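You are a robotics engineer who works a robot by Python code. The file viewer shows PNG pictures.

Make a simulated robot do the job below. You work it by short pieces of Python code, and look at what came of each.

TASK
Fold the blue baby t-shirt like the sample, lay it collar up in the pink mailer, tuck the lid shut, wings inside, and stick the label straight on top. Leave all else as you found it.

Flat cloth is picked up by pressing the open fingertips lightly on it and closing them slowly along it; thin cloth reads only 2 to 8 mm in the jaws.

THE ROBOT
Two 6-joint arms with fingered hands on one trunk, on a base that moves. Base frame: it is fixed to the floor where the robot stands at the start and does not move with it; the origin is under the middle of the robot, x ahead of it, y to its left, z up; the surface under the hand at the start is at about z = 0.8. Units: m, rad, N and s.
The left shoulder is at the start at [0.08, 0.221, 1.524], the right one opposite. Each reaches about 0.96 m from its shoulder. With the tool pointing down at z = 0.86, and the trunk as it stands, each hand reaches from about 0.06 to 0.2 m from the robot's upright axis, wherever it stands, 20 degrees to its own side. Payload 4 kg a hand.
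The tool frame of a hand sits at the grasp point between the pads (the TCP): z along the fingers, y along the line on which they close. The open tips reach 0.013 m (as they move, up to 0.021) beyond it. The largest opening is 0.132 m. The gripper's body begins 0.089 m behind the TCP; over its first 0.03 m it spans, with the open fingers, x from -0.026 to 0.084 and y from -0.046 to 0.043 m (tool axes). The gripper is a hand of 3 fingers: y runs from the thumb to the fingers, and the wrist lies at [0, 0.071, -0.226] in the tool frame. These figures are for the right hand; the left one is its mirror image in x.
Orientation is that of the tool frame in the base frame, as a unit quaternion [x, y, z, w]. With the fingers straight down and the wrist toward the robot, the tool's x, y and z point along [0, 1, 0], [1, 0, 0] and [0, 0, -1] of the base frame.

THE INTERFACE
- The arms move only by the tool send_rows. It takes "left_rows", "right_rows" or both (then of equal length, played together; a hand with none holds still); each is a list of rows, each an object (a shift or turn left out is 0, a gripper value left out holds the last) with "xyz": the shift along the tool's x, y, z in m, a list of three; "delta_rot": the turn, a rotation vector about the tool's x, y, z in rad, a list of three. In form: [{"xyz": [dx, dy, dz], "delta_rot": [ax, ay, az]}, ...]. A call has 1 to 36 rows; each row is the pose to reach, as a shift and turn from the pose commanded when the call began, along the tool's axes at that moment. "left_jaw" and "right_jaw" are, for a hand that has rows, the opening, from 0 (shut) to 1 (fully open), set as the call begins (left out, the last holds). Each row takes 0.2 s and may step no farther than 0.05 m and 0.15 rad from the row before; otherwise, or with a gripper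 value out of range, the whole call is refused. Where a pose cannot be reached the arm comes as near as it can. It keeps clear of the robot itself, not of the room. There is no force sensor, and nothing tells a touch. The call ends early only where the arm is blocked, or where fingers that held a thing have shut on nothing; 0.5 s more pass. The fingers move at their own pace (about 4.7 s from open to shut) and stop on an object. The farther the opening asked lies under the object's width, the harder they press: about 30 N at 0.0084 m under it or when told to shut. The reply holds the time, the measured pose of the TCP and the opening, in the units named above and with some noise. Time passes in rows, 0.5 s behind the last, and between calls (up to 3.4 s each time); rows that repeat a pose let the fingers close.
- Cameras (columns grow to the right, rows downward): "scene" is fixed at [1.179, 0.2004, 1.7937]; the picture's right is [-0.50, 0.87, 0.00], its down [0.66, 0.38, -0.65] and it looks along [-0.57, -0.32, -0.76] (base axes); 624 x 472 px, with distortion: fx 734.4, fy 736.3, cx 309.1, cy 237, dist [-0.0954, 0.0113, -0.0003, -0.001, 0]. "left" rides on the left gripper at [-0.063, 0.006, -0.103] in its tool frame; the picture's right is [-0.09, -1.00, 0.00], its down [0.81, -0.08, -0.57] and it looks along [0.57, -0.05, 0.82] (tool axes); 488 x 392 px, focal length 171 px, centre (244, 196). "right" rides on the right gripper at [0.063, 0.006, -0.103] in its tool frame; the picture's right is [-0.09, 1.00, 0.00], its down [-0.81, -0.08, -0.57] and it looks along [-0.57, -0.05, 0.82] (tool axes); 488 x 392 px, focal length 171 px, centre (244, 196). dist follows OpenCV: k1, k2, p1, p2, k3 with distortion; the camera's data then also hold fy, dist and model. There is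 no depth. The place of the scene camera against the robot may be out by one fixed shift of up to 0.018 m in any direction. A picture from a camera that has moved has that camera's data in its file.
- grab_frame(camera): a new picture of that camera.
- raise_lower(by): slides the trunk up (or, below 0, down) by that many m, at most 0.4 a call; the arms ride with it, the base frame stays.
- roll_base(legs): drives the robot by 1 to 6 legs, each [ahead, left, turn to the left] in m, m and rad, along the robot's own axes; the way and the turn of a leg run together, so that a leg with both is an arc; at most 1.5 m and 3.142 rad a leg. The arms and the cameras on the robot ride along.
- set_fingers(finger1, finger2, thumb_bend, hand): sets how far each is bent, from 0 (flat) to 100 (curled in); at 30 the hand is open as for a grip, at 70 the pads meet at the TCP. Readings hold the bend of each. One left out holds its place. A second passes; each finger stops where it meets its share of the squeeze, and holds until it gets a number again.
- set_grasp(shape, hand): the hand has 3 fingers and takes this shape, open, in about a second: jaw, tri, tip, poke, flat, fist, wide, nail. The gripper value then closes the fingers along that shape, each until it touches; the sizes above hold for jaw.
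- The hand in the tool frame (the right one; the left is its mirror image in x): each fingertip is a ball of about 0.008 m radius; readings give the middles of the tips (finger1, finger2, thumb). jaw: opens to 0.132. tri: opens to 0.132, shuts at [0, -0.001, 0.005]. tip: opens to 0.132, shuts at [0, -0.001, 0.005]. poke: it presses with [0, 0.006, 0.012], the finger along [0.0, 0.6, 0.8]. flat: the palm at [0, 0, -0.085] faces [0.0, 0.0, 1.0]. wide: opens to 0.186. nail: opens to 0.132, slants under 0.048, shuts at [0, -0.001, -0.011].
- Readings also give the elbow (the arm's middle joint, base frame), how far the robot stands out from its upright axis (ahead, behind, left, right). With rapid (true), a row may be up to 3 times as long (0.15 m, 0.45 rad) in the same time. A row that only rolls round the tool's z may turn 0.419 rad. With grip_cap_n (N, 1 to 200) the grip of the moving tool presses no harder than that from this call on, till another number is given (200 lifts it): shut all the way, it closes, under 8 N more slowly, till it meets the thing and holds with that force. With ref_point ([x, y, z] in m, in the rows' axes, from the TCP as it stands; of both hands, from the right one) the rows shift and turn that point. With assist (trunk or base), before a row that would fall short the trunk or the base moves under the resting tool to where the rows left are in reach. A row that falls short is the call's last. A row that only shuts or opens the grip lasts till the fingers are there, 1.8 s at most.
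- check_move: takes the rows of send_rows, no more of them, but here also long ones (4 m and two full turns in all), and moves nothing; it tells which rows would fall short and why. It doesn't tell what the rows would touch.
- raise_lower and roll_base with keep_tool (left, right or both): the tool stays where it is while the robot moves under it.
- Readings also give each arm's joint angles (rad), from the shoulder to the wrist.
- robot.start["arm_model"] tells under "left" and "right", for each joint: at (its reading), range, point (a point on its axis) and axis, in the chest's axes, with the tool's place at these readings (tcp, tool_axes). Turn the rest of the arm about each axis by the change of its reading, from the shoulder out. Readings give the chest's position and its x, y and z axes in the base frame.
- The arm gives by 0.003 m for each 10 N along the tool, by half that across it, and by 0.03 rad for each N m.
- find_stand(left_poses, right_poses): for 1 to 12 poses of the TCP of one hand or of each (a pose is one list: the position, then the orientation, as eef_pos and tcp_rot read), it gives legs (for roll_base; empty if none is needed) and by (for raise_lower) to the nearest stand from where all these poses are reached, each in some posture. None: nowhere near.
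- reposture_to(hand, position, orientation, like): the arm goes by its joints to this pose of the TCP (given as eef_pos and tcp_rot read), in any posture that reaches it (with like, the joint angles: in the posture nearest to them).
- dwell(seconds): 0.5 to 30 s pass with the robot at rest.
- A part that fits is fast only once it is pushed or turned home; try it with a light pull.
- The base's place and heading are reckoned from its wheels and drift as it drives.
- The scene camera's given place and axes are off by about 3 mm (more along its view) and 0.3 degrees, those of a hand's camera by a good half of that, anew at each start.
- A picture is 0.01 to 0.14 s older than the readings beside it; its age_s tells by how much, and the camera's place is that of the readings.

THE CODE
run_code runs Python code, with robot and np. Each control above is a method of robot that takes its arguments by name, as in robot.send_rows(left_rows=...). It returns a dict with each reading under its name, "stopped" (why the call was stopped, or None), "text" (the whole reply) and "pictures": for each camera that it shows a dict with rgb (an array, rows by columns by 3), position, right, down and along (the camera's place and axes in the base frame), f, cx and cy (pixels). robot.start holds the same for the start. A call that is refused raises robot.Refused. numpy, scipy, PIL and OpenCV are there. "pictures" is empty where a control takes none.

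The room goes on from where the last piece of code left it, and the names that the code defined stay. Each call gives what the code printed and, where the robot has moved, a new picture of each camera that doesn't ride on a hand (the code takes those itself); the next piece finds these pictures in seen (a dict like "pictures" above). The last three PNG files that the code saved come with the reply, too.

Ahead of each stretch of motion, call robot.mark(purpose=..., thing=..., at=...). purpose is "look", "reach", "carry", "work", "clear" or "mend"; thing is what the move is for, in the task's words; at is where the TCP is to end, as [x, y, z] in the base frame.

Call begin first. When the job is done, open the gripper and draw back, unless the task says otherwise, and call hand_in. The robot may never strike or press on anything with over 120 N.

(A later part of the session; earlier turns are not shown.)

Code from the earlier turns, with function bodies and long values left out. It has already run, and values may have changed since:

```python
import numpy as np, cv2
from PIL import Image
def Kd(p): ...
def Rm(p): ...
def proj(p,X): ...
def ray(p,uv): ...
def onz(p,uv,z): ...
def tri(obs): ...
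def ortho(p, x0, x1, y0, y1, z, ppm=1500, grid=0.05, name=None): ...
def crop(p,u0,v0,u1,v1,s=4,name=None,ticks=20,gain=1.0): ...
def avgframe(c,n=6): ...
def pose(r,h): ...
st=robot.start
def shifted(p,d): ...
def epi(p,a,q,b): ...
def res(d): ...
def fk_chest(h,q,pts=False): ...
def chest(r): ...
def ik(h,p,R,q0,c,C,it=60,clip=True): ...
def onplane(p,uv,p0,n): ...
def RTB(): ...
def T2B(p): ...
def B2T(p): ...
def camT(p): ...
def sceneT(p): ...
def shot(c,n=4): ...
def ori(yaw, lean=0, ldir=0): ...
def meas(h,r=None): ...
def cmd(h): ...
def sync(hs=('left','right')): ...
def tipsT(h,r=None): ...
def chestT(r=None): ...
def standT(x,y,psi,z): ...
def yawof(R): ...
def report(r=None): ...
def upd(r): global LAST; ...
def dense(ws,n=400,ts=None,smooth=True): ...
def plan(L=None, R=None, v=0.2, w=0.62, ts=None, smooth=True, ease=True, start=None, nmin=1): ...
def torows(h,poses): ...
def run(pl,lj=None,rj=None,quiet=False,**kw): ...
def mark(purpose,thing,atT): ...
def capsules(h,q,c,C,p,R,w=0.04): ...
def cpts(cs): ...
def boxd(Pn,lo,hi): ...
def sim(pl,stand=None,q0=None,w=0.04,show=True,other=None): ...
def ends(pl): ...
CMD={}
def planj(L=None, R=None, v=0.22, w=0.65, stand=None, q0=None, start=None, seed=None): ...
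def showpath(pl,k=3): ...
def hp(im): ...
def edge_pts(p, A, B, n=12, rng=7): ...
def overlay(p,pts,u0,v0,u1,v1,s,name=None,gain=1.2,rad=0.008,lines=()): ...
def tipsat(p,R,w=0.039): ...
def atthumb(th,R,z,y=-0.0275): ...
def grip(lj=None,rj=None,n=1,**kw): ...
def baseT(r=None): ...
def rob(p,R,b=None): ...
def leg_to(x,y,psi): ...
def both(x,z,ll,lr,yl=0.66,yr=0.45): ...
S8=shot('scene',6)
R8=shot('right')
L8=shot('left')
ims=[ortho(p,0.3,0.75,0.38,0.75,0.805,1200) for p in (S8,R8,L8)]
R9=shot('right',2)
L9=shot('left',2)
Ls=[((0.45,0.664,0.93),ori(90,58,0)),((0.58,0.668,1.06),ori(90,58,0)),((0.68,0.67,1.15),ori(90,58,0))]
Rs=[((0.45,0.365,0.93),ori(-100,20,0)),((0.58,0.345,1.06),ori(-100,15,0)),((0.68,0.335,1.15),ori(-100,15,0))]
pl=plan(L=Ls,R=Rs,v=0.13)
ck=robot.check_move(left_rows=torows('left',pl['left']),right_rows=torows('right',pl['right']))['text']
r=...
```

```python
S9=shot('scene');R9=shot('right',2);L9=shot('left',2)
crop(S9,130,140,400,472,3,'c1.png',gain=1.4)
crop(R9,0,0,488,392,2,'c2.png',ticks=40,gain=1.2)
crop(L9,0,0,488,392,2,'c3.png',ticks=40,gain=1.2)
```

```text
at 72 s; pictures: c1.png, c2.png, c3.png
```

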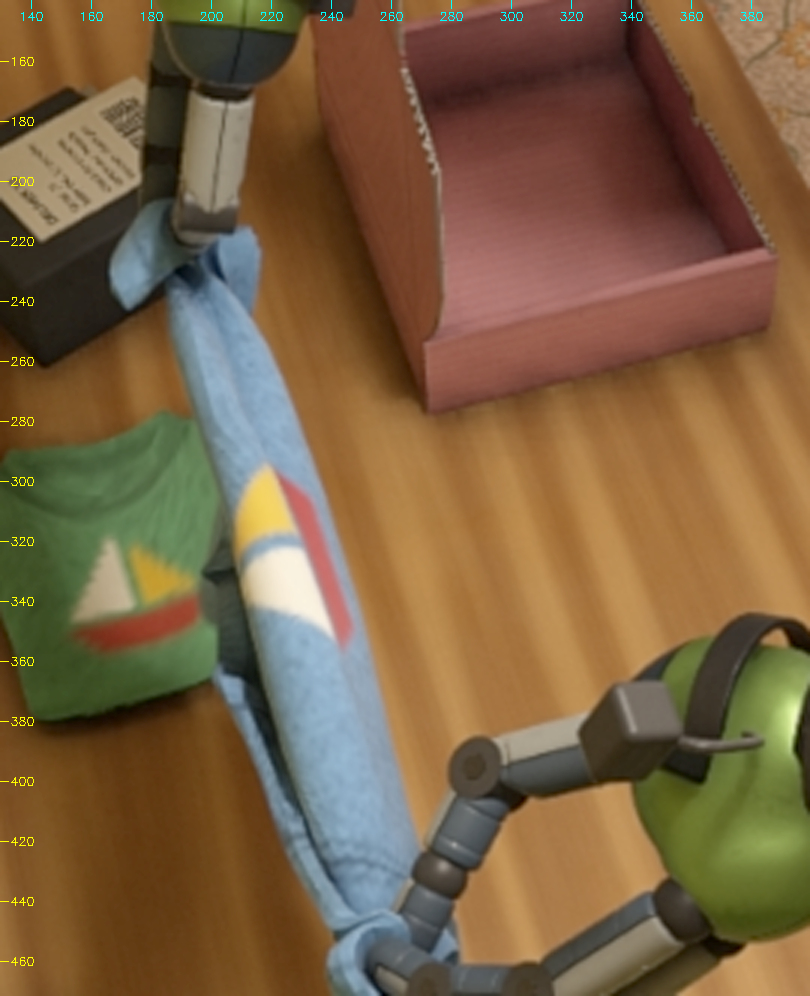

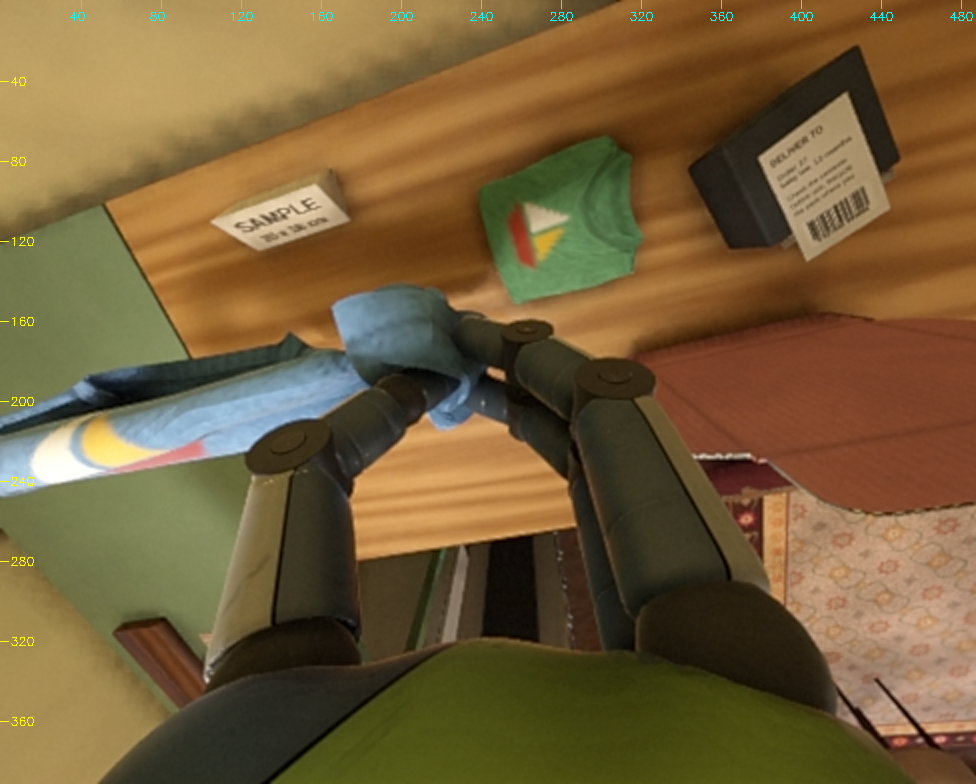

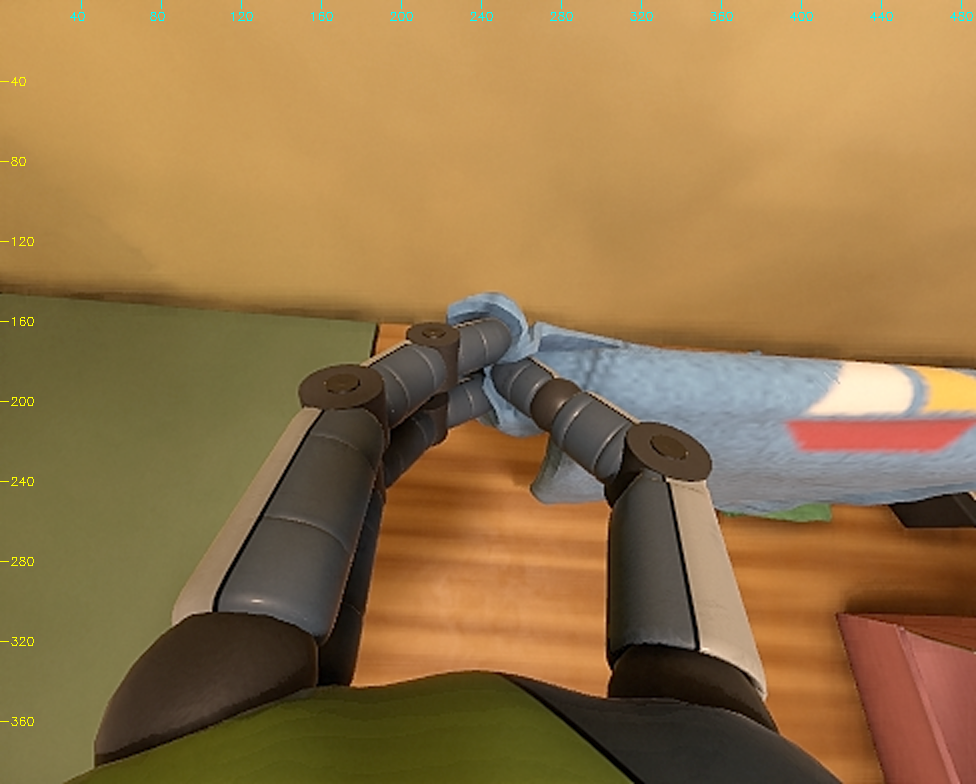

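```python
def both(x,z,ll,lr,yl=0.67,yr=0.338): return ((x,yl,z),ori(90,ll,0)),((x,yr,z),ori(-100,lr,0))
W=[both(0.735,1.09,58,22),both(0.68,1.02,58,22),both(0.55,0.90,58,22),both(0.43,0.84,58,22)]
pl=plan(L=[w[0] for w in W],R=[w[1] for w in W],v=0.13);q=sim(pl)
ck=robot.check_move(left_rows=torows('left',pl['left']),right_rows=torows('right',pl['right']))['text'];print(ck)
```

```text
rows 20 {'left-table': (0.036, (19, 'f2')), 'right-lid': (0.014, (10, 'wrist')), 'right-wings': (0.028, (11, 'wrist'))}
  left ikerr 0.0000 min [ 0.05 -0.55  1.52  0.82 -1.19 -0.07] max [ 0.22  0.05  2.04  1.5  -0.82  1.15] end [ 0.22 -0.55  1.52  1.5  -0.89 -0.07] maxstep 0.09
  right ikerr 0.0000 min [ 0.03 -0.47  1.65  0.7  -1.74  1.18] max [ 0.06  0.38  1.83  0.87 -1.02  1.91] end [ 0.06 -0.47  1.77  0.87 -1.02  1.18] maxstep 0.08
left hand would fall short: row 20 (row 20: the arm would meet the robot's body; short by 0.004 m and 0.0 rad; the last pose is in reach with the trunk moved by 0.05 m; with assist the robot looks for a place from which the rows are in reach)
left fingertips at the last pose, as now bent (base frame): [[0.773, 0.202, 0.848], [0.766, 0.213, 0.828], [0.761, 0.2, 0.839]]
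right fingertips at the last pose, as now bent (base frame): [[0.555, -0.044, 0.842], [0.542, -0.026, 0.833], [0.559, -0.027, 0.839]]
at 75 s; pictures: scene
```

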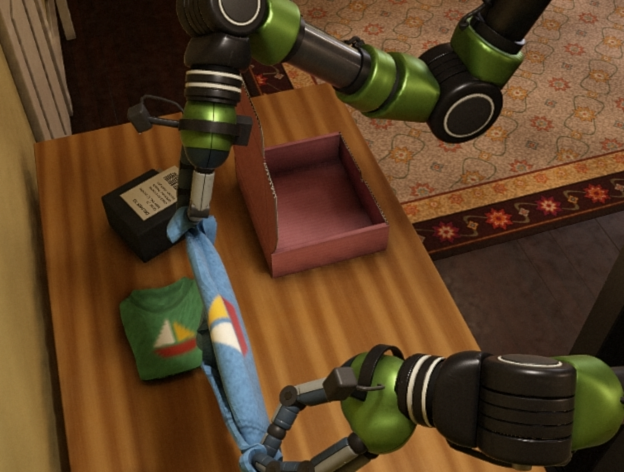

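```python
def both(x,z,ll,lr,yl=0.675,yr=0.343): return ((x,yl,z),ori(90,ll,0)),((x,yr,z),ori(-100,lr,-30))
W=[both(0.735,1.09,58,22),both(0.68,1.02,56,22),both(0.55,0.90,53,22),both(0.435,0.843,50,22)]
pl=plan(L=[w[0] for w in W],R=[w[1] for w in W],v=0.13);q=sim(pl)
ck=robot.check_move(left_rows=torows('left',pl['left']),right_rows=torows('right',pl['right']))['text'];print(ck)
if ck.startswith('every'):
    mark('work','lay the blue baby t-shirt face down',W[-1][1][0])
    r=run(pl)
```

```text
rows 20 {'left-table': (0.044, (19, 'f2')), 'right-wings': (0.048, (12, 'wrist'))}
  left ikerr 0.0000 min [ 0.06 -0.55  1.62  0.82 -1.19  0.24] max [ 0.22  0.05  2.04  1.28 -0.88  1.14] end [ 0.22 -0.55  1.62  1.28 -0.91  0.24] maxstep 0.09
  right ikerr 0.0000 min [-0.19 -0.44  1.63  0.47 -1.75  1.57] max [ 0.02  0.4   1.83  0.68 -0.91  1.92] end [-0.19 -0.44  1.8   0.53 -0.91  1.57] maxstep 0.08
every row is in reach
left fingertips at the last pose, as now bent (base frame): [[0.781, 0.202, 0.85], [0.772, 0.215, 0.832], [0.767, 0.201, 0.842]]
right fingertips at the last pose, as now bent (base frame): [[0.562, -0.044, 0.844], [0.548, -0.026, 0.835], [0.566, -0.027, 0.839]]
t 81.3 stopped None
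left T [0.4365 0.6733 0.8449] yaw 90.0 z [ 0.77 -0.   -0.64] err mm [ 1.5 -1.7  1.9] rot 0.004 w 0.0008 bend [73.0, 73.0, 67.0] q [ 0.22 -0.56  0.    1.63  1.28 -0.91  0.23]
right T [0.4362 0.3428 0.8438] yaw -101.2 z [ 0.33 -0.19 -0.93] err mm [ 1.2 -0.2  0.8] rot 0.004 w 0.004 bend [75.0, 75.0, 63.0] q [-0.19 -0.44  0.    1.81  0.53 -0.91  1.57]
at 81 s; pictures: scene
```

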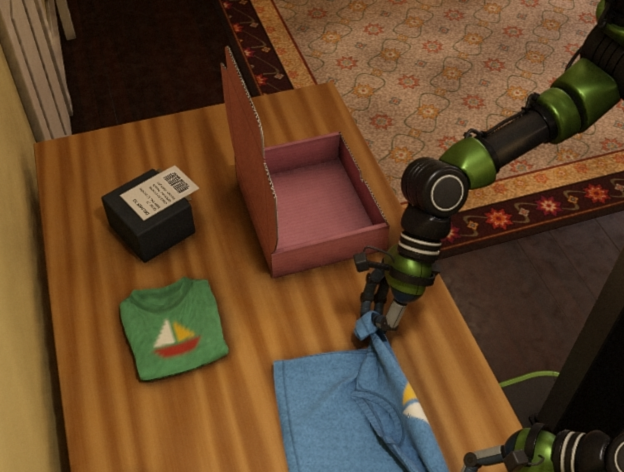

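```python
S9=shot('scene');R9=shot('right',2);L9=shot('left',2)
crop(S9,230,270,500,472,4,'c1.png',gain=1.3)
crop(R9,0,0,488,392,2,'c2.png',ticks=40,gain=1.2)
crop(L9,0,0,488,392,2,'c3.png',ticks=40,gain=1.2)
```

```text
at 82 s; pictures: c1.png, c2.png, c3.png
```

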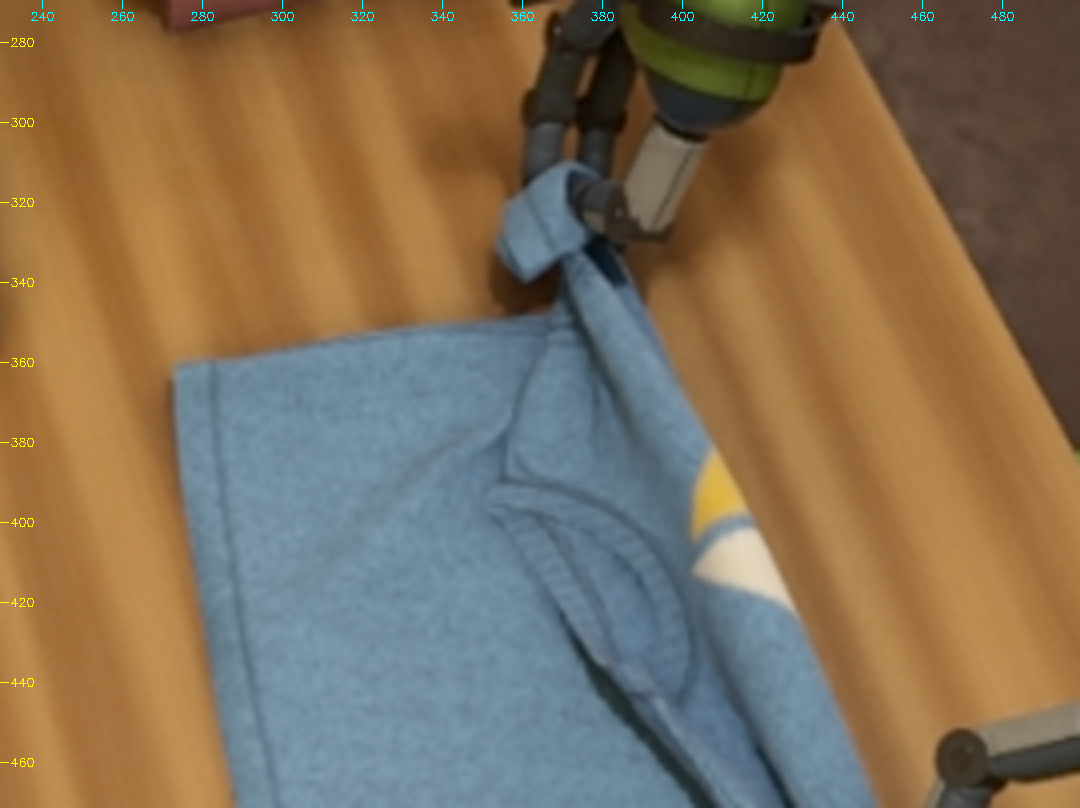

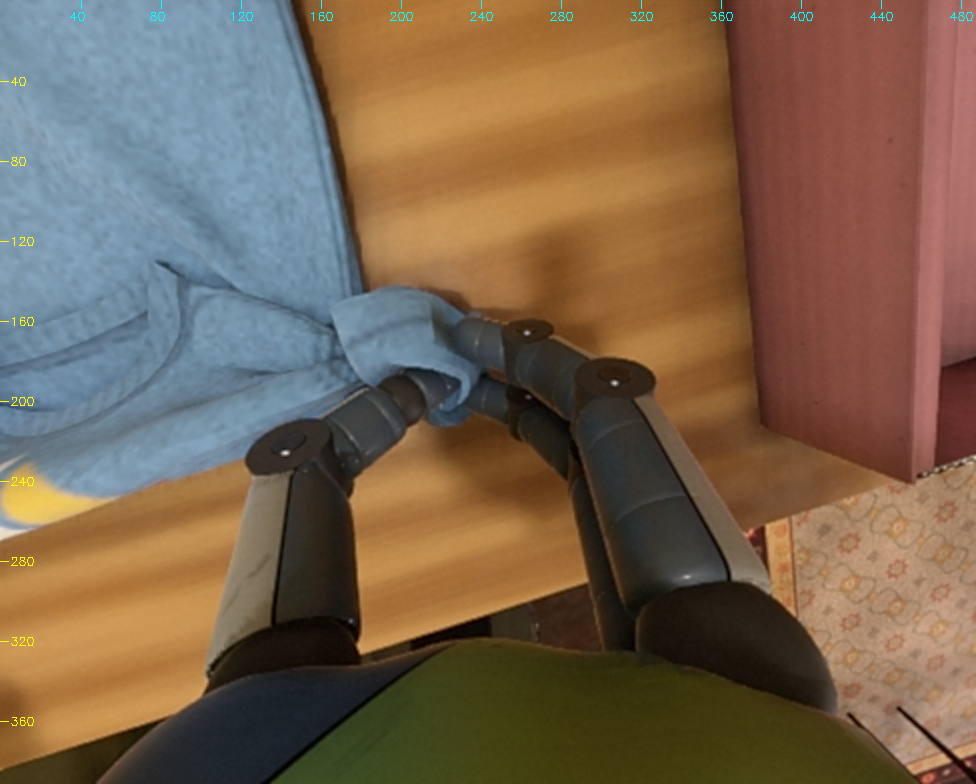

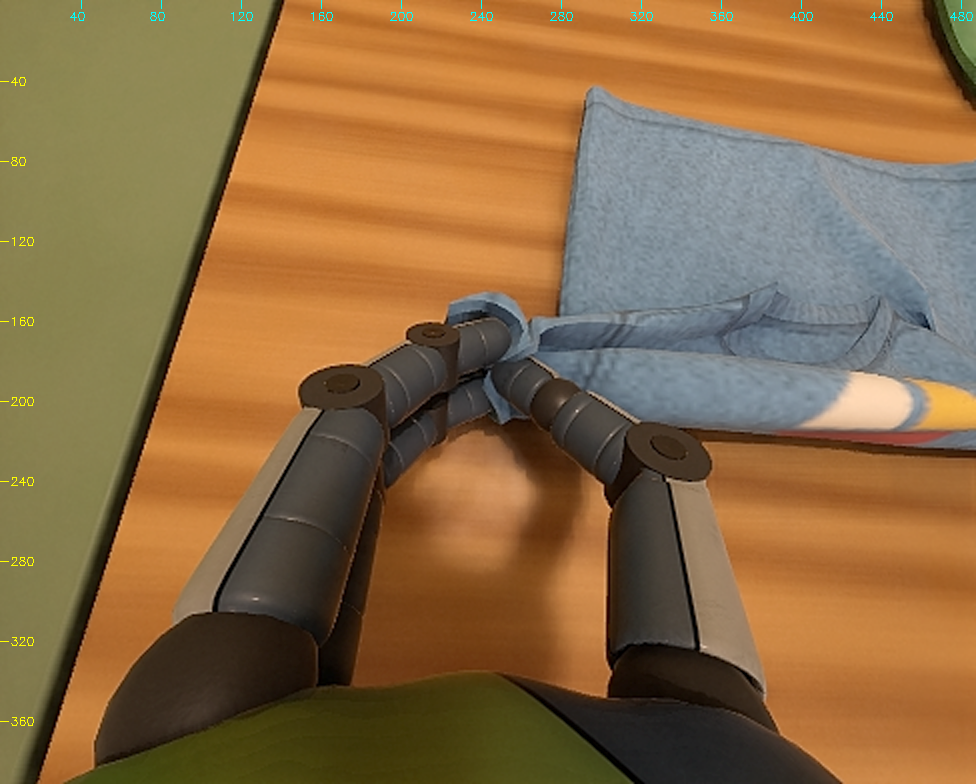

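```python
ims=[ortho(p,0.3,0.72,0.3,0.72,0.804,1150) for p in (S9,R9,L9)]
Image.fromarray(np.hstack(ims)).save('o.png')
print('collar R',tri([(S9,(351.5,394)),(R9,(78,131)),(L9,(440,148))]))
print('collar L',tri([(S9,(384,436)),(L9,(388,142))]))
print('hem R',onz(S9,[(273,361.5)],0.804),'hem L',onz(L9,[(295,44),(279,156)],0.804))
crop(L9,250,110,488,240,5,'c3.png',gain=1.0)
crop(R9,0,100,260,280,4,'c2.png',gain=1.0)
```

```text
collar R (array([0.50915563, 0.45400148, 0.80701461]), array([0.0045, 0.0003, 0.0045]))
collar L (array([0.4928705 , 0.54082783, 0.83085064]), array([0.0033, 0.0033]))
hem R [[0.60149297 0.35850511 0.804     ]] hem L [[0.64285295 0.61812139 0.804     ]
 [0.48452957 0.63760914 0.804     ]]
at 82 s; pictures: o.png, c3.png, c2.png
```

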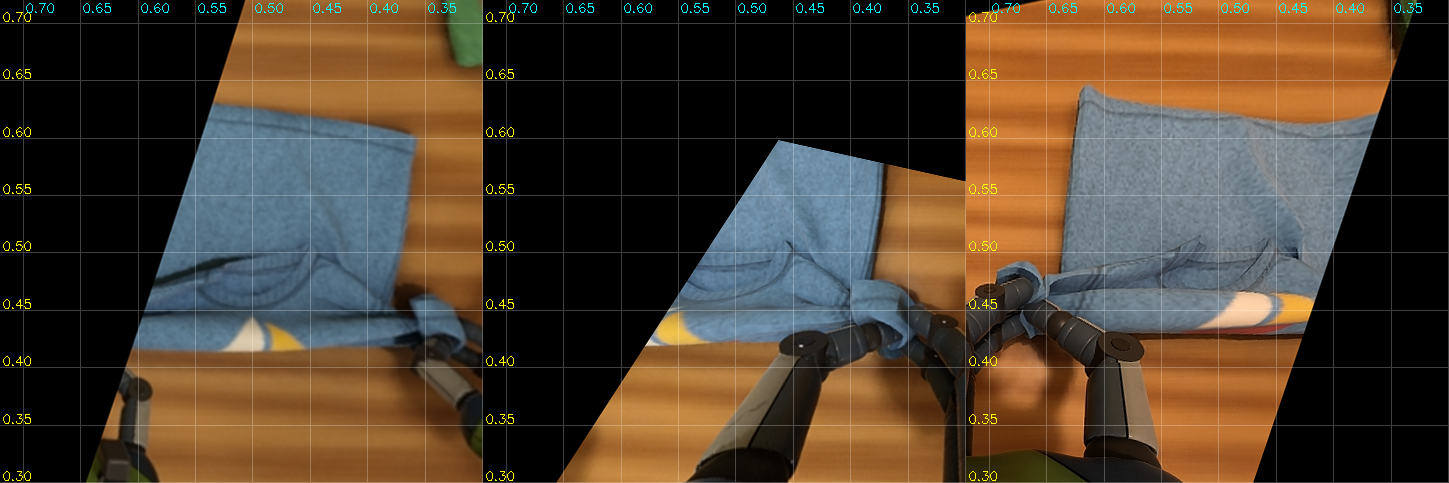

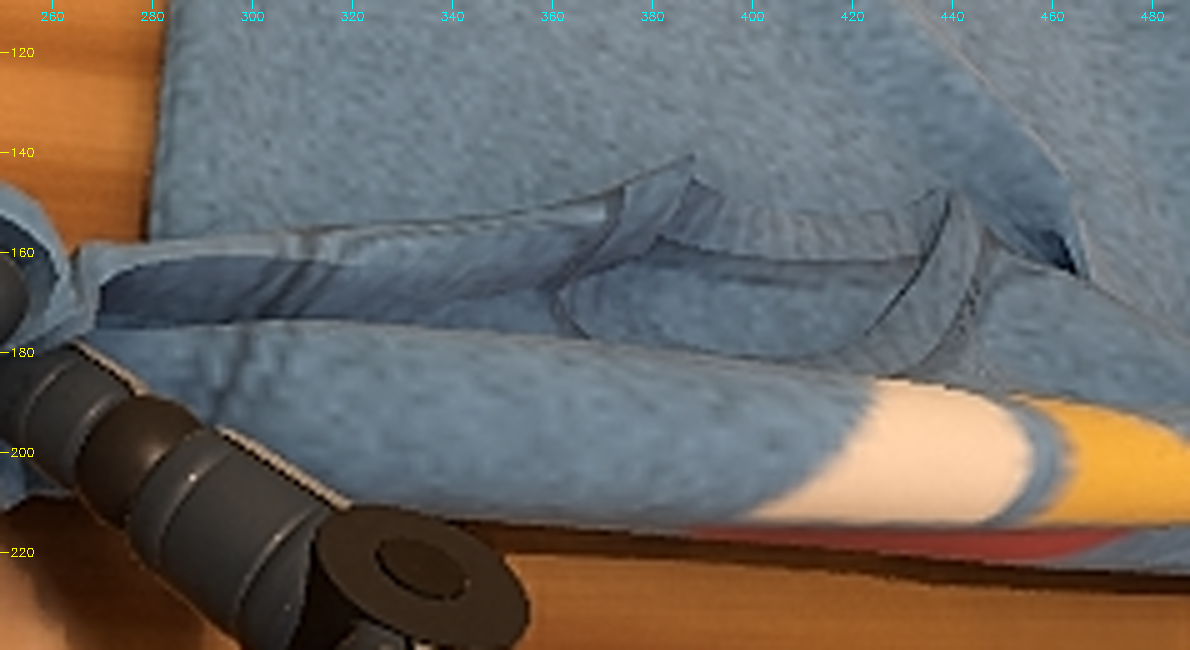

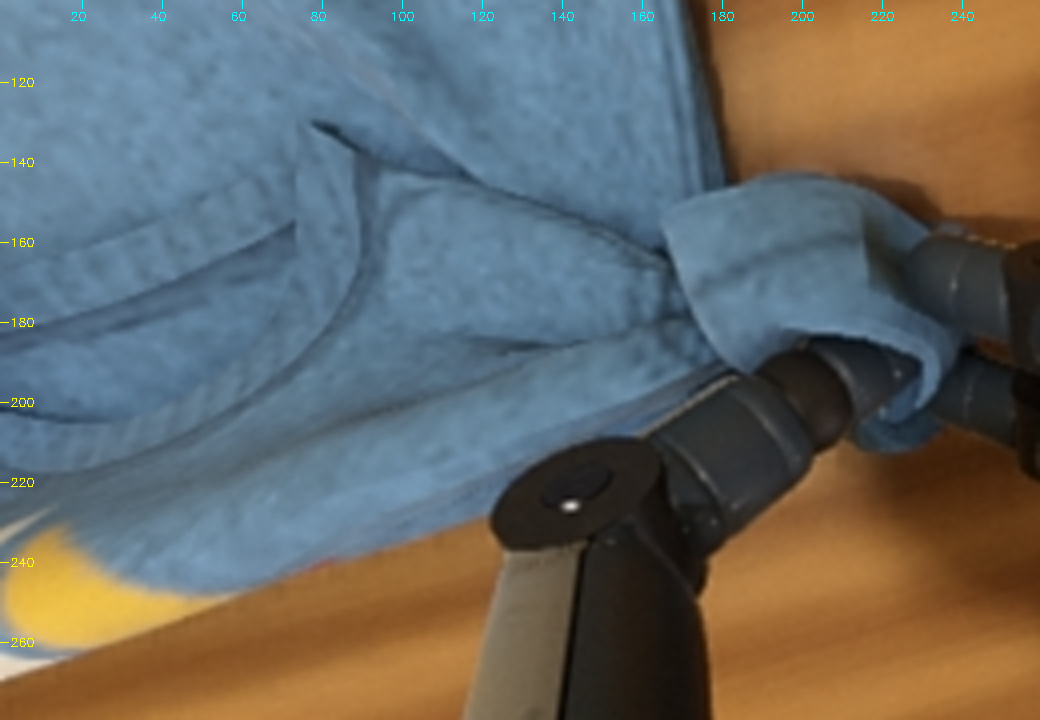

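```python
def cat(*pls):
    return {h:sum([p[h] for p in pls],[]) for h in pls[0]}
def hold(n,hs=('left','right'),start=None): return {h:[(start[h] if start else cmd(h))]*n for h in hs}
RR=ori(-100,0,0)
p1=plan(R=[((0.436,0.34,0.85),ori(-100,18,-30))],nmin=4,ease=False)
p2=plan(R=[((0.44,0.345,0.895),ori(-100,12,-30)),((0.50,0.45,0.91),RR),((0.535,0.51,0.885),RR)],start=ends(p1),v=0.15)
pl=cat(p1,p2);sim(pl)
mark('clear','right sleeve of the blue baby t-shirt',(0.535,0.51,0.885))
r=run(pl,rj=0.25)
```

```text
rows 14 {}
  right ikerr 0.0000 min [-0.4  -0.43  1.47  0.54 -1.34  1.56] max [-0.09  0.08  1.93  0.63 -0.94  2.03] end [-0.4   0.08  1.47  0.62 -1.2   2.03] maxstep 0.13
t 85.4 stopped None
left T [0.4358 0.6746 0.8442] yaw 90.2 z [ 0.77  0.   -0.64] err mm [ 0.8 -0.4  1.2] rot 0.005 w 0.0007 bend [73.0, 73.0, 67.0] q [ 0.22 -0.56  0.    1.63  1.28 -0.91  0.23]
right T [0.5354 0.5095 0.8852] yaw -100.0 z [-0.  0. -1.] err mm [ 0.4 -0.5  0.2] rot 0.005 w 0.0357 bend [60.0, 60.0, 59.0] q [-0.41  0.07  0.    1.49  0.61 -1.2   2.04]
at 85 s; pictures: scene
```

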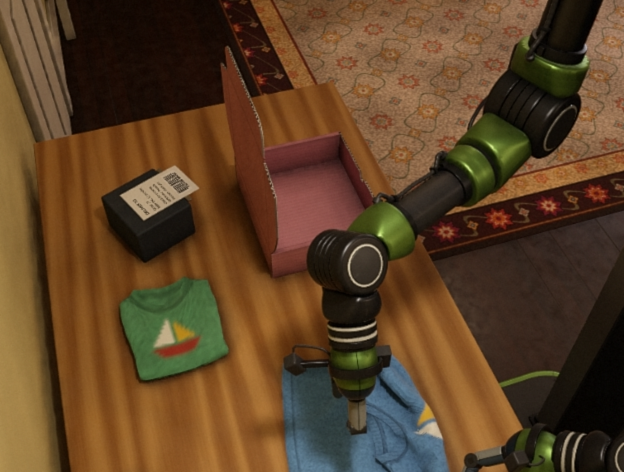

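```python
S10=shot('scene');R10=shot('right',2);L10=shot('left',2)
crop(S10,230,270,500,472,4,'c1.png',gain=1.3)
crop(R10,0,0,488,392,2,'c2.png',ticks=40,gain=1.2)
crop(L10,200,20,488,260,4,'c3.png',ticks=20,gain=1.1)
```

```text
at 85 s; pictures: c1.png, c2.png, c3.png
```

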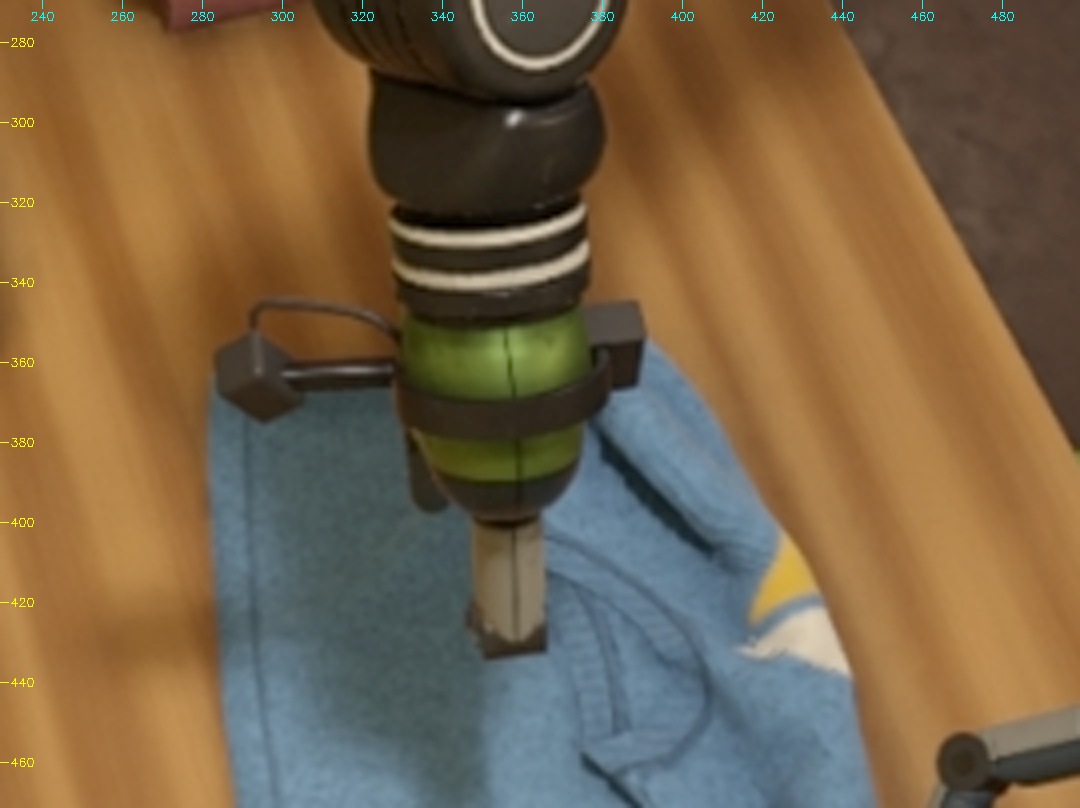

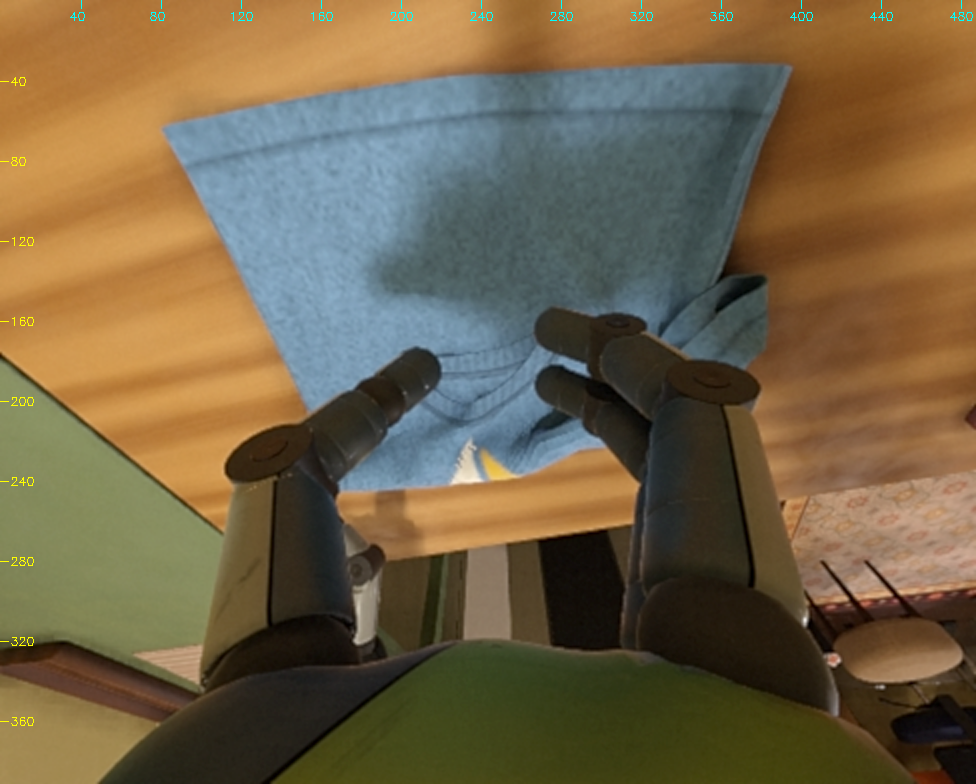

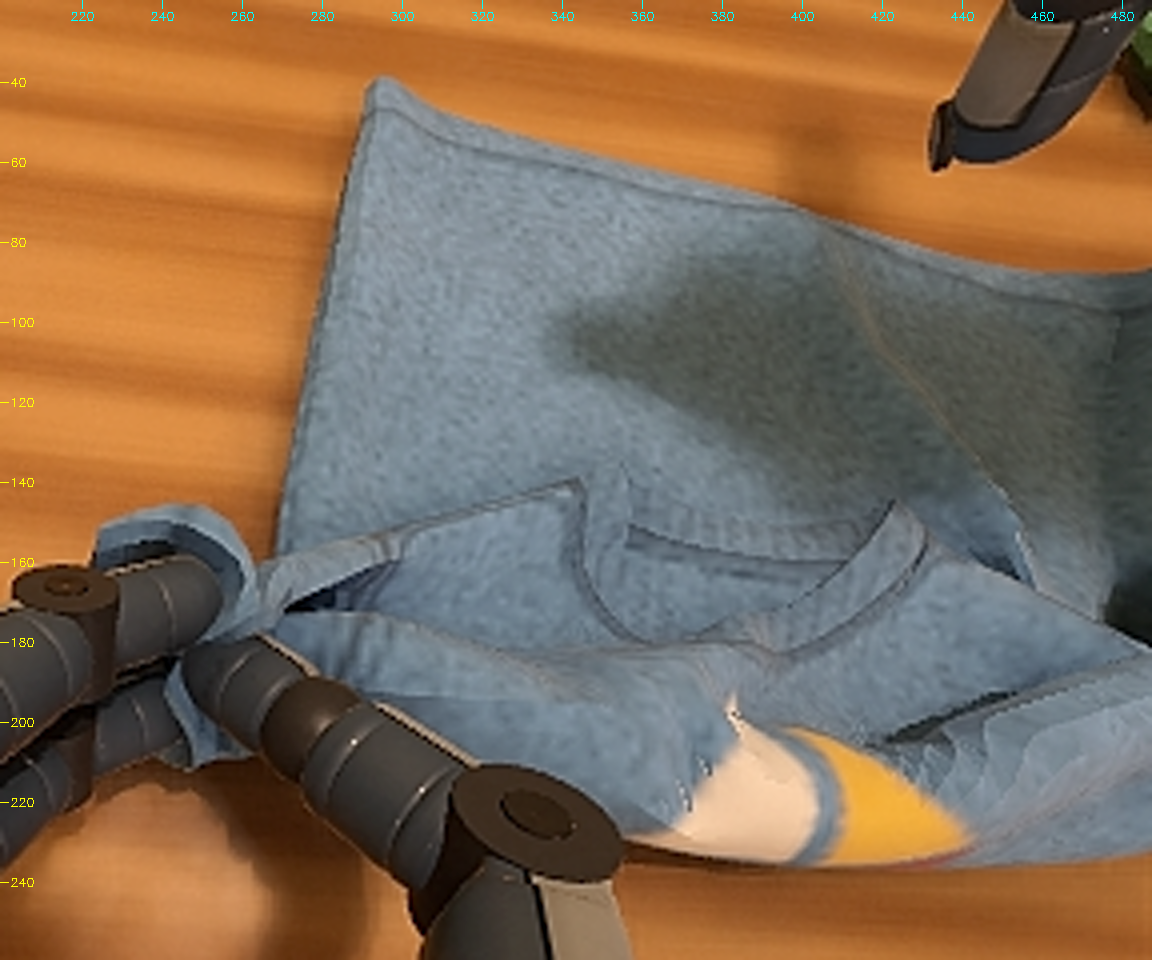

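```python
ims=[ortho(p,0.35,0.70,0.3,0.72,0.806,1150) for p in (S10,R10,L10)]
Image.fromarray(np.hstack(ims)).save('o.png')
print('collar L',tri([(S10,(375.5,458)),(L10,(355,135.5))]))
print('collar L2',tri([(S10,(383,463)),(L10,(344,139.5))]))
print('neck front',tri([(S10,(406.5,441)),(L10,(378,186)),(R10,(236,212))]))
print('sail',tri([(S10,(414,432.5)),(L10,(382,194)),(R10,(235.5,219.5))]))
print(onz(L10,[(423,145),(390,153)],0.808))
crop(R10,130,110,420,270,4,'c2.png',ticks=20,gain=1.2)
```

```text
collar L (array([0.51057445, 0.55931617, 0.81168481]), array([0.0022, 0.0022]))
collar L2 (array([0.50386518, 0.57104327, 0.81264959]), array([0.0034, 0.0034]))
neck front (array([0.45668989, 0.54489612, 0.8118538 ]), array([0.0025, 0.0007, 0.0031]))
sail (array([0.44680601, 0.54483642, 0.81861011]), array([0.0037, 0.0031, 0.0008]))
[[0.51026353 0.48352622 0.808     ]
 [0.49667792 0.52301194 0.808     ]]
at 85 s; pictures: o.png, c2.png
```

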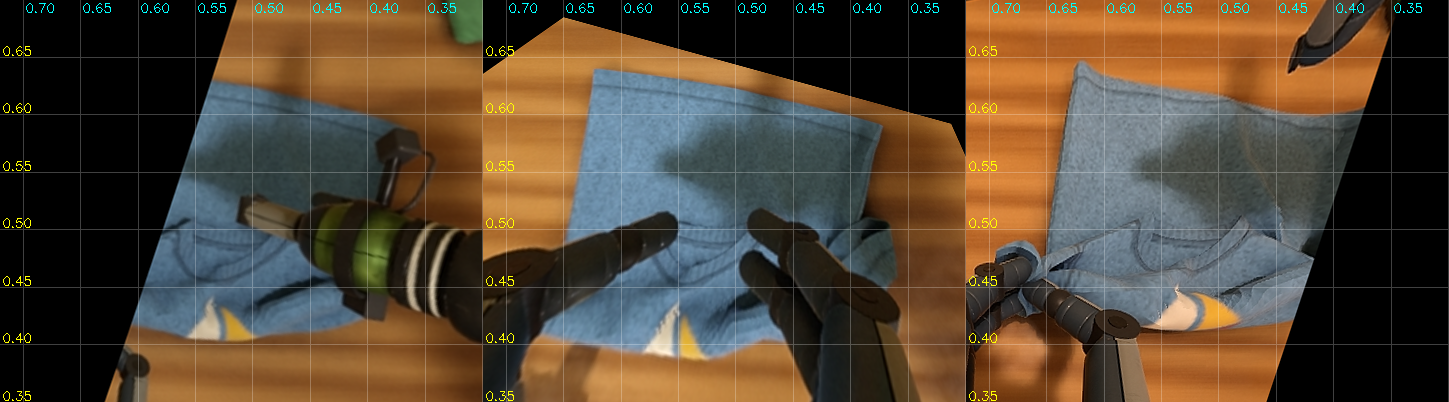

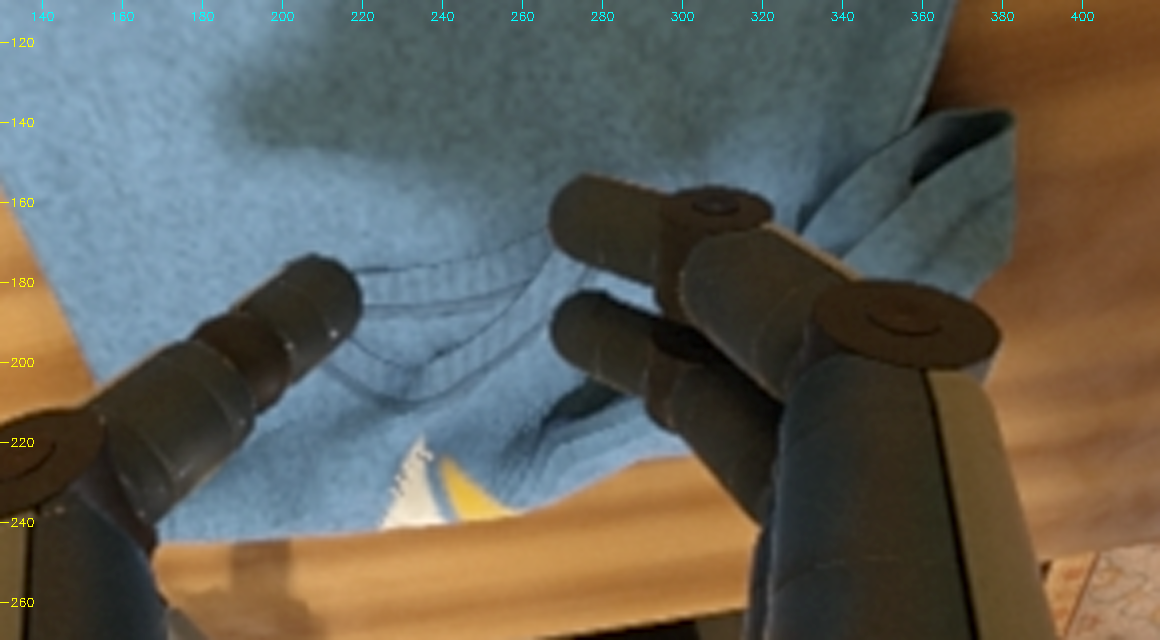

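```python
def capsules(h,q,c,C,p,R,w=0.04):
    _,_,PP,AX=fk_chest(h,q,True);PP=c+PP@C.T;AX=AX@C.T;s=1 if h=='right' else -1
    t=lambda x,y,z:p+R.apply([s*x,y,z])
    wr=PP[5];y=0.008+w/2
    return {'upper':(PP[1],PP[3],0.055),'fore':(PP[3],PP[4],0.045),'fore2':(PP[4],wr,0.036),'wrist':(wr-AX[5]*0.015,wr+AX[5]*0.015,0.046),
      'neck':(wr,t(0,0,-0.135),0.038),'palm':(t(0,-0.015,-0.11),t(0,0.015,-0.11),0.03),'cam':(t(0.03,0,-0.125),t(0.066,0.006,-0.108),0.02),'box':(t(-0.035,0.01,-0.135),t(-0.04,0.01,-0.135),0.014),
      'f1':(t(0.012,0.036,-0.09),t(0.012,y+0.025,-0.035),0.012),'f2':(t(-0.012,0.036,-0.09),t(-0.012,y+0.025,-0.035),0.012),'th':(t(0,-0.036,-0.09),t(0,-y-0.035,-0.03),0.012)}
cL,cR=onz(R10,[(80,64),(395,33)],0.8045);sL,sR=onz(R10,[(130,148),(366,120)],0.8045)
print(cL,cR,np.linalg.norm(cL-cR),sL,sR)
u=(cL-cR)/np.linalg.norm(cL-cR);vv=np.array([-u[1],u[0],0]);ang=np.degrees(np.arctan2(u[1],u[0]));print(ang,vv)
gL=cL-u*0.034+vv*0.023;gR=cR+u*0.034+vv*0.023
def at(p,z): return np.array([p[0],p[1],z])
OL=ori(ang);OR=ori(ang-180)
p1={'left':plan(L=[((0.436,0.678,0.85),ori(90,48,0))],nmin=4,ease=False)['left'],'right':[cmd('right')]*4}
p2=plan(L=[((0.45,0.685,0.895),ori(88,38,0)),((0.57,0.63,0.885),ori(82,8,0)),(at(gL,0.84),OL)],R=[((0.545,0.48,0.885),ori(-100)),((0.565,0.43,0.87),OR),(at(gR,0.84),OR)],start=ends(p1),v=0.15)
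pl=cat(p1,p2);q=sim(pl)
sim(plan(L=[(at(gL,0.815),OL)],R=[(at(gR,0.815),OR)],start=ends(pl)),q0=q)
mark('reach','hem corners of the blue baby t-shirt',at(gL,0.84))
r=run(pl,lj=0.25)
R11=shot('right',2);L11=shot('left',2)
a=overlay(L11,tipsat(at(gL,0.817),OL,0.034),120,80,400,280,2);b=overlay(R11,tipsat(at(gR,0.817),OR,0.034),90,80,370,280,2)
Image.fromarray(np.hstack([a,b])).save('c1.png')
```

```text
[0.64018521 0.62467853 0.8045    ] [0.59057484 0.37186273 0.8045    ] 0.25763737623756505 [0.56627624 0.6301632  0.8045    ] [0.52849358 0.38533618 0.8045    ]
78.89784356801675 [-0.98128542  0.1925589   0.        ]
rows 14 {'left-table': (0.046, (0, 'f2')), 'right-wings': (0.035, (13, 'wrist')), 'arms': (0.04, (13, 'th', 'th'))}
  left ikerr 0.0000 min [-0.12 -0.56  1.    0.69 -1.51  0.26] max [ 0.23  0.33  1.89  1.26 -0.92  1.41] end [-0.12  0.33  1.    0.7  -1.44  1.36] maxstep 0.24
  right ikerr 0.0000 min [-0.4   0.07  1.28  0.62 -1.27  1.73] max [-0.14  0.13  1.48  0.7  -1.2   2.03] end [-0.14  0.13  1.28  0.7  -1.23  1.73] maxstep 0.06
rows 1 {'left-table': (0.033, (0, 'th')), 'right-wings': (0.035, (0, 'wrist')), 'right-table': (0.033, (0, 'th')), 'arms': (0.04, (0, 'th', 'th'))}
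  left ikerr 0.0000 min [-0.12  0.37  0.86  0.71 -1.36  1.29] max [-0.12  0.37  0.86  0.71 -1.36  1.29] end [-0.12  0.37  0.86  0.71 -1.36  1.29] maxstep 0.00
  right ikerr 0.0000 min [-0.14  0.15  1.17  0.72 -1.16  1.67] max [-0.14  0.15  1.17  0.72 -1.16  1.67] end [-0.14  0.15  1.17  0.72 -1.16  1.67] maxstep 0.00
t 87.2 stopped None
left T [0.436  0.6743 0.8451] yaw 90.2 z [ 0.76  0.   -0.65] err mm [-175.1   78.6    5.1] rot 0.886 w 0.0349 bend [60.0, 60.0, 59.0] q [ 0.21 -0.56  0.    1.64  1.27 -0.91  0.26]
right T [0.5351 0.5092 0.8852] yaw -100.0 z [-0.  0. -1.] err mm [-39.5  99.6  45.2] rot 0.021 w 0.0357 bend [60.0, 60.0, 59.0] q [-0.41  0.07  0.    1.49  0.61 -1.2   2.04]
at 87 s; pictures: scene, c1.png
```

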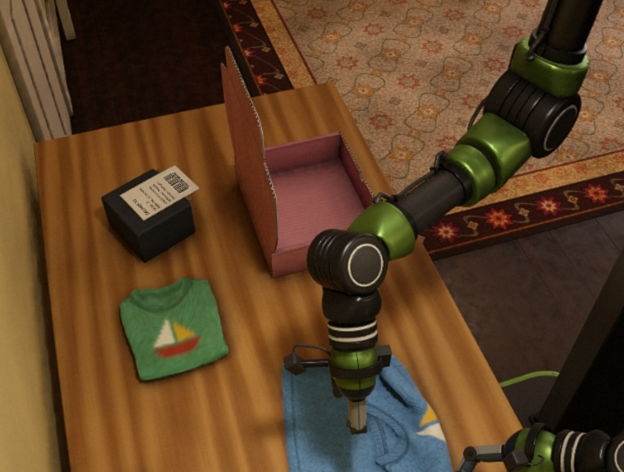

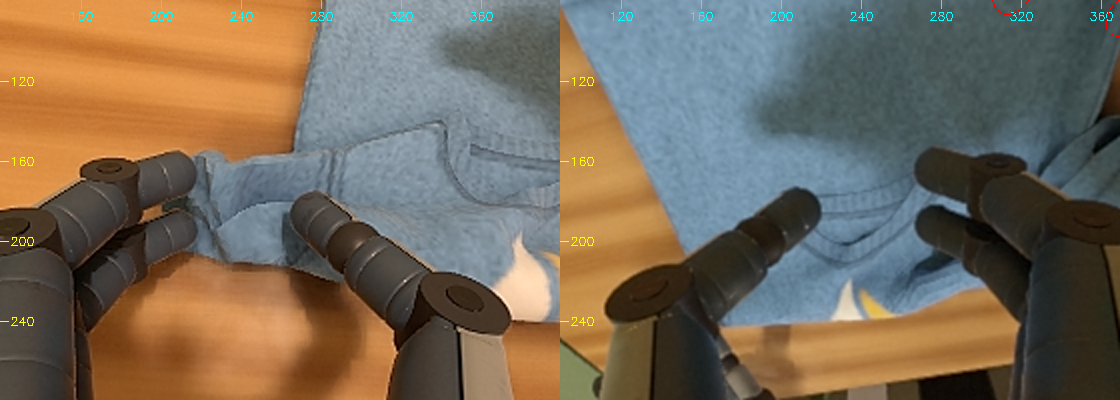

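```python
print(r['text']);print(r.keys())
```

```text
t: 87.2
left_eef_pos: [0.7752, 0.2094, 0.8451]
left_tcp_rot: [0.324, 0.848, -0.149, 0.392]
left_width: 0.0349
left_shape: jaw
left_bend: [60.0, 60.0, 59.0]
left_fingertips: [[-0.0122, 0.0258, 0.0051], [0.0116, 0.0241, 0.0046], [0.0005, -0.0263, 0.0038]]
left_joint angles: [0.211, -0.56, 0.0, 1.641, 1.269, -0.906, 0.255]
left_elbow: [0.446, 0.517, 1.186]
left hand out of reach, approached as far as the arm can: row 3 (row 3: the arm would meet the robot's body; short by 0.004 m and 0.017 rad)
right_eef_pos: [0.7384, 0.0204, 0.8852]
right_tcp_rot: [0.899, -0.438, -0.002, -0.001]
right_width: 0.0357
right_shape: jaw
right_bend: [60.0, 60.0, 59.0]
right_fingertips: [[0.012, 0.0255, 0.0043], [-0.0122, 0.0256, 0.0047], [0.0005, -0.0254, 0.0037]]
right_joint angles: [-0.407, 0.068, 0.0, 1.492, 0.613, -1.201, 2.039]
right_elbow: [0.358, 0.085, 1.153]
left joints allow a turn about the tool's z of: [4.887, -0.873]
right joints allow a turn about the tool's z of: [0.698, -1.396]
trunk travel left (down, up): [-0.777, 0.063]
robot x, y, heading: [0.3857, 0.3229, -0.727]
stands out: [0.55, 0.29, 0.31, 0.32]
chest position: [0.3862, 0.3221, 1.5241]
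chest axes: [[0.7471, -0.6647, -0.001], [0.6647, 0.7471, -0.0002], [0.0009, -0.0005, 1.0]]
dict_keys(['stopped', 'text', 't', 'left_eef_pos', 'left_tcp_rot', 'left_width', 'left_shape', 'left_bend', 'left_fingertips', 'left_joint angles', 'left_elbow', 'left hand out of reach, approached as far as the arm can', 'right_eef_pos', 'right_tcp_rot', 'right_width', 'right_shape', 'right_bend', 'right_fingertips', 'right_joint angles', 'right_elbow', "left joints allow a turn about the tool's z of", "right joints allow a turn about the tool's z of", 'trunk travel left (down, up)', 'robot x, y, heading', 'stands out', 'chest position', 'chest axes', 'pictures'])
at 87 s; pictures: none, as the robot has not moved
```

```python
def check(pl):
    n=len(next(iter(pl.values())));idx=sorted(set(np.linspace(0,n-1,min(n,36)).round().astype(int)))
    t=robot.check_move(**{h+'_rows':torows(h,[pl[h][i] for i in idx]) for h in pl})['text']
    ok=t.startswith('every')
    if not ok: print(t.split('fingertips')[0])
    return ok
def run(pl,lj=None,rj=None,quiet=False,force=False,**kw):
    if not force and not check(pl): raise RuntimeError('not in reach, nothing moved')
    n=len(next(iter(pl.values())));k=int(np.ceil(n/36));cuts=np.linspace(0,n,k+1).round().astype(int)
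    for a,b in zip(cuts[:-1],cuts[1:]):
        args=dict(kw)
        for h in pl: args[h+'_rows']=torows(h,pl[h][a:b])
        if a==0:
            if lj is not None: args['left_jaw']=float(lj)
            if rj is not None: args['right_jaw']=float(rj)
        r=upd(robot.send_rows(**args))
        for h in pl: CMD[h]=(T2B(pl[h][b-1][0]),RTB()*pl[h][b-1][1])
        odd=[(k_,r[k_]) for k_ in r if k_ not in st and 'joints allow' not in k_]
        if odd: print('NOTE',odd)
        if r.get('stopped') or any('out of reach' in k_ for k_,_ in odd):
            print('STOPPED',r['stopped']);report();sync(tuple(pl));raise RuntimeError('call ended early')
    if not quiet: report()
    return r
sync()
pl=plan(L=[((0.465,0.68,0.885),ori(88,38,0)),((0.57,0.63,0.885),ori(82,8,0)),(at(gL,0.84),OL)],R=[((0.545,0.48,0.885),ori(-100)),((0.565,0.43,0.87),OR),(at(gR,0.84),OR)],v=0.15)
mark('reach','hem corners of the blue baby t-shirt',at(gL,0.84))
r=run(pl)
R11=shot('right',2);L11=shot('left',2)
a=overlay(L11,tipsat(at(gL,0.817),OL,0.034),120,80,400,280,2);b=overlay(R11,tipsat(at(gR,0.817),OR,0.034),90,80,370,280,2)
Image.fromarray(np.hstack([a,b])).save('c1.png')
```

```text
t 89.7 stopped None
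left T [0.6104 0.5948 0.8409] yaw 78.8 z [ 0. -0. -1.] err mm [-0.7 -0.9  0.9] rot 0.003 w 0.0348 bend [60.0, 60.0, 59.0] q [-0.12  0.31  0.    1.04  0.7  -1.45  1.37]
right T [0.5737 0.4087 0.8403] yaw -100.9 z [ 0.  0. -1.] err mm [-0.9 -0.9  0.3] rot 0.004 w 0.0357 bend [60.0, 60.0, 59.0] q [-0.14  0.11  0.    1.31  0.7  -1.23  1.74]
at 90 s; pictures: scene, c1.png
```

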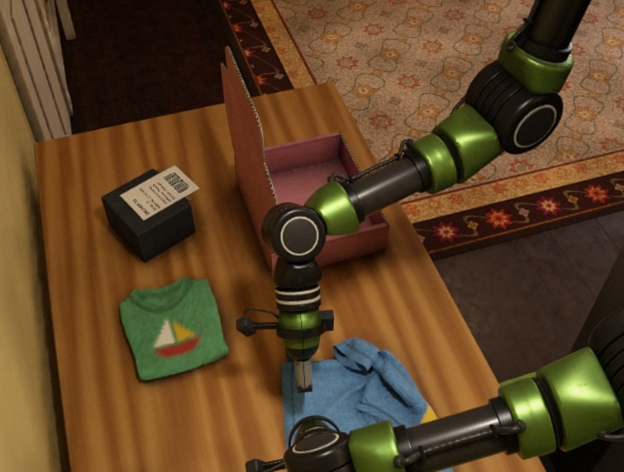

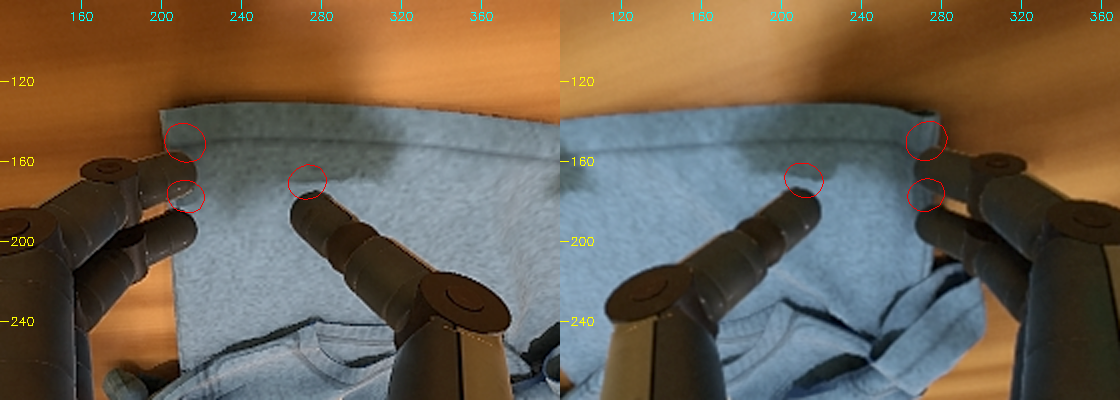

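```python
def pinch(L=None,R=None,z=0.8145,shift=0.0,n=8,v=0.07):
    # L,R: (xy,ori). Go down, then close while the hand follows toward its thumb by shift
    kw={}
    if L: kw['L']=[(at(L[0],z),L[1])]
    if R: kw['R']=[(at(R[0],z),R[1])]
    run(plan(v=v,**kw),quiet=True)
    print('press mm',{h:round(1000*(meas(h)[0]-cmd(h)[0])[2],1) for h,x in (('left',L),('right',R)) if x})
    pl={}
    for h,x in (('left',L),('right',R)):
        if x:
            p,Rr=cmd(h);d=-Rr.apply([0,1,0]);d[2]=0
            pl[h]=[(p+d*shift*min(1,(i+1)/6),Rr) for i in range(n)]
    return run(pl,lj=0 if L else None,rj=0 if R else None)
gL2=gL-u*0.001;gR2=gR+u*0.003
mark('reach','hem corners of the blue baby t-shirt',at(gL2,0.8145))
r=pinch(L=(gL2,OL),R=(gR2,OR),shift=0.012)
R11=shot('right',2);L11=shot('left',2)
a=crop(L11,120,80,400,280,2);b=crop(R11,90,80,370,280,2)
Image.fromarray(np.hstack([a,b])).save('c1.png')
```

```text
press mm {'left': np.float64(1.8), 'right': np.float64(0.7)}
t 93.2 stopped None
left T [0.6088 0.5822 0.8163] yaw 78.9 z [ 0. -0. -1.] err mm [ 0.2 -0.8  1.8] rot 0.004 w 0.0 bend [72.0, 72.0, 70.0] q [-0.15  0.34  0.    0.92  0.72 -1.36  1.32]
right T [0.5775 0.4233 0.8148] yaw -100.9 z [ 0.  0. -1.] err mm [ 0.  -1.   0.3] rot 0.004 w 0.01 bend [71.0, 71.0, 68.0] q [-0.18  0.15  0.    1.18  0.72 -1.14  1.7 ]
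at 93 s; pictures: scene, c1.png
```

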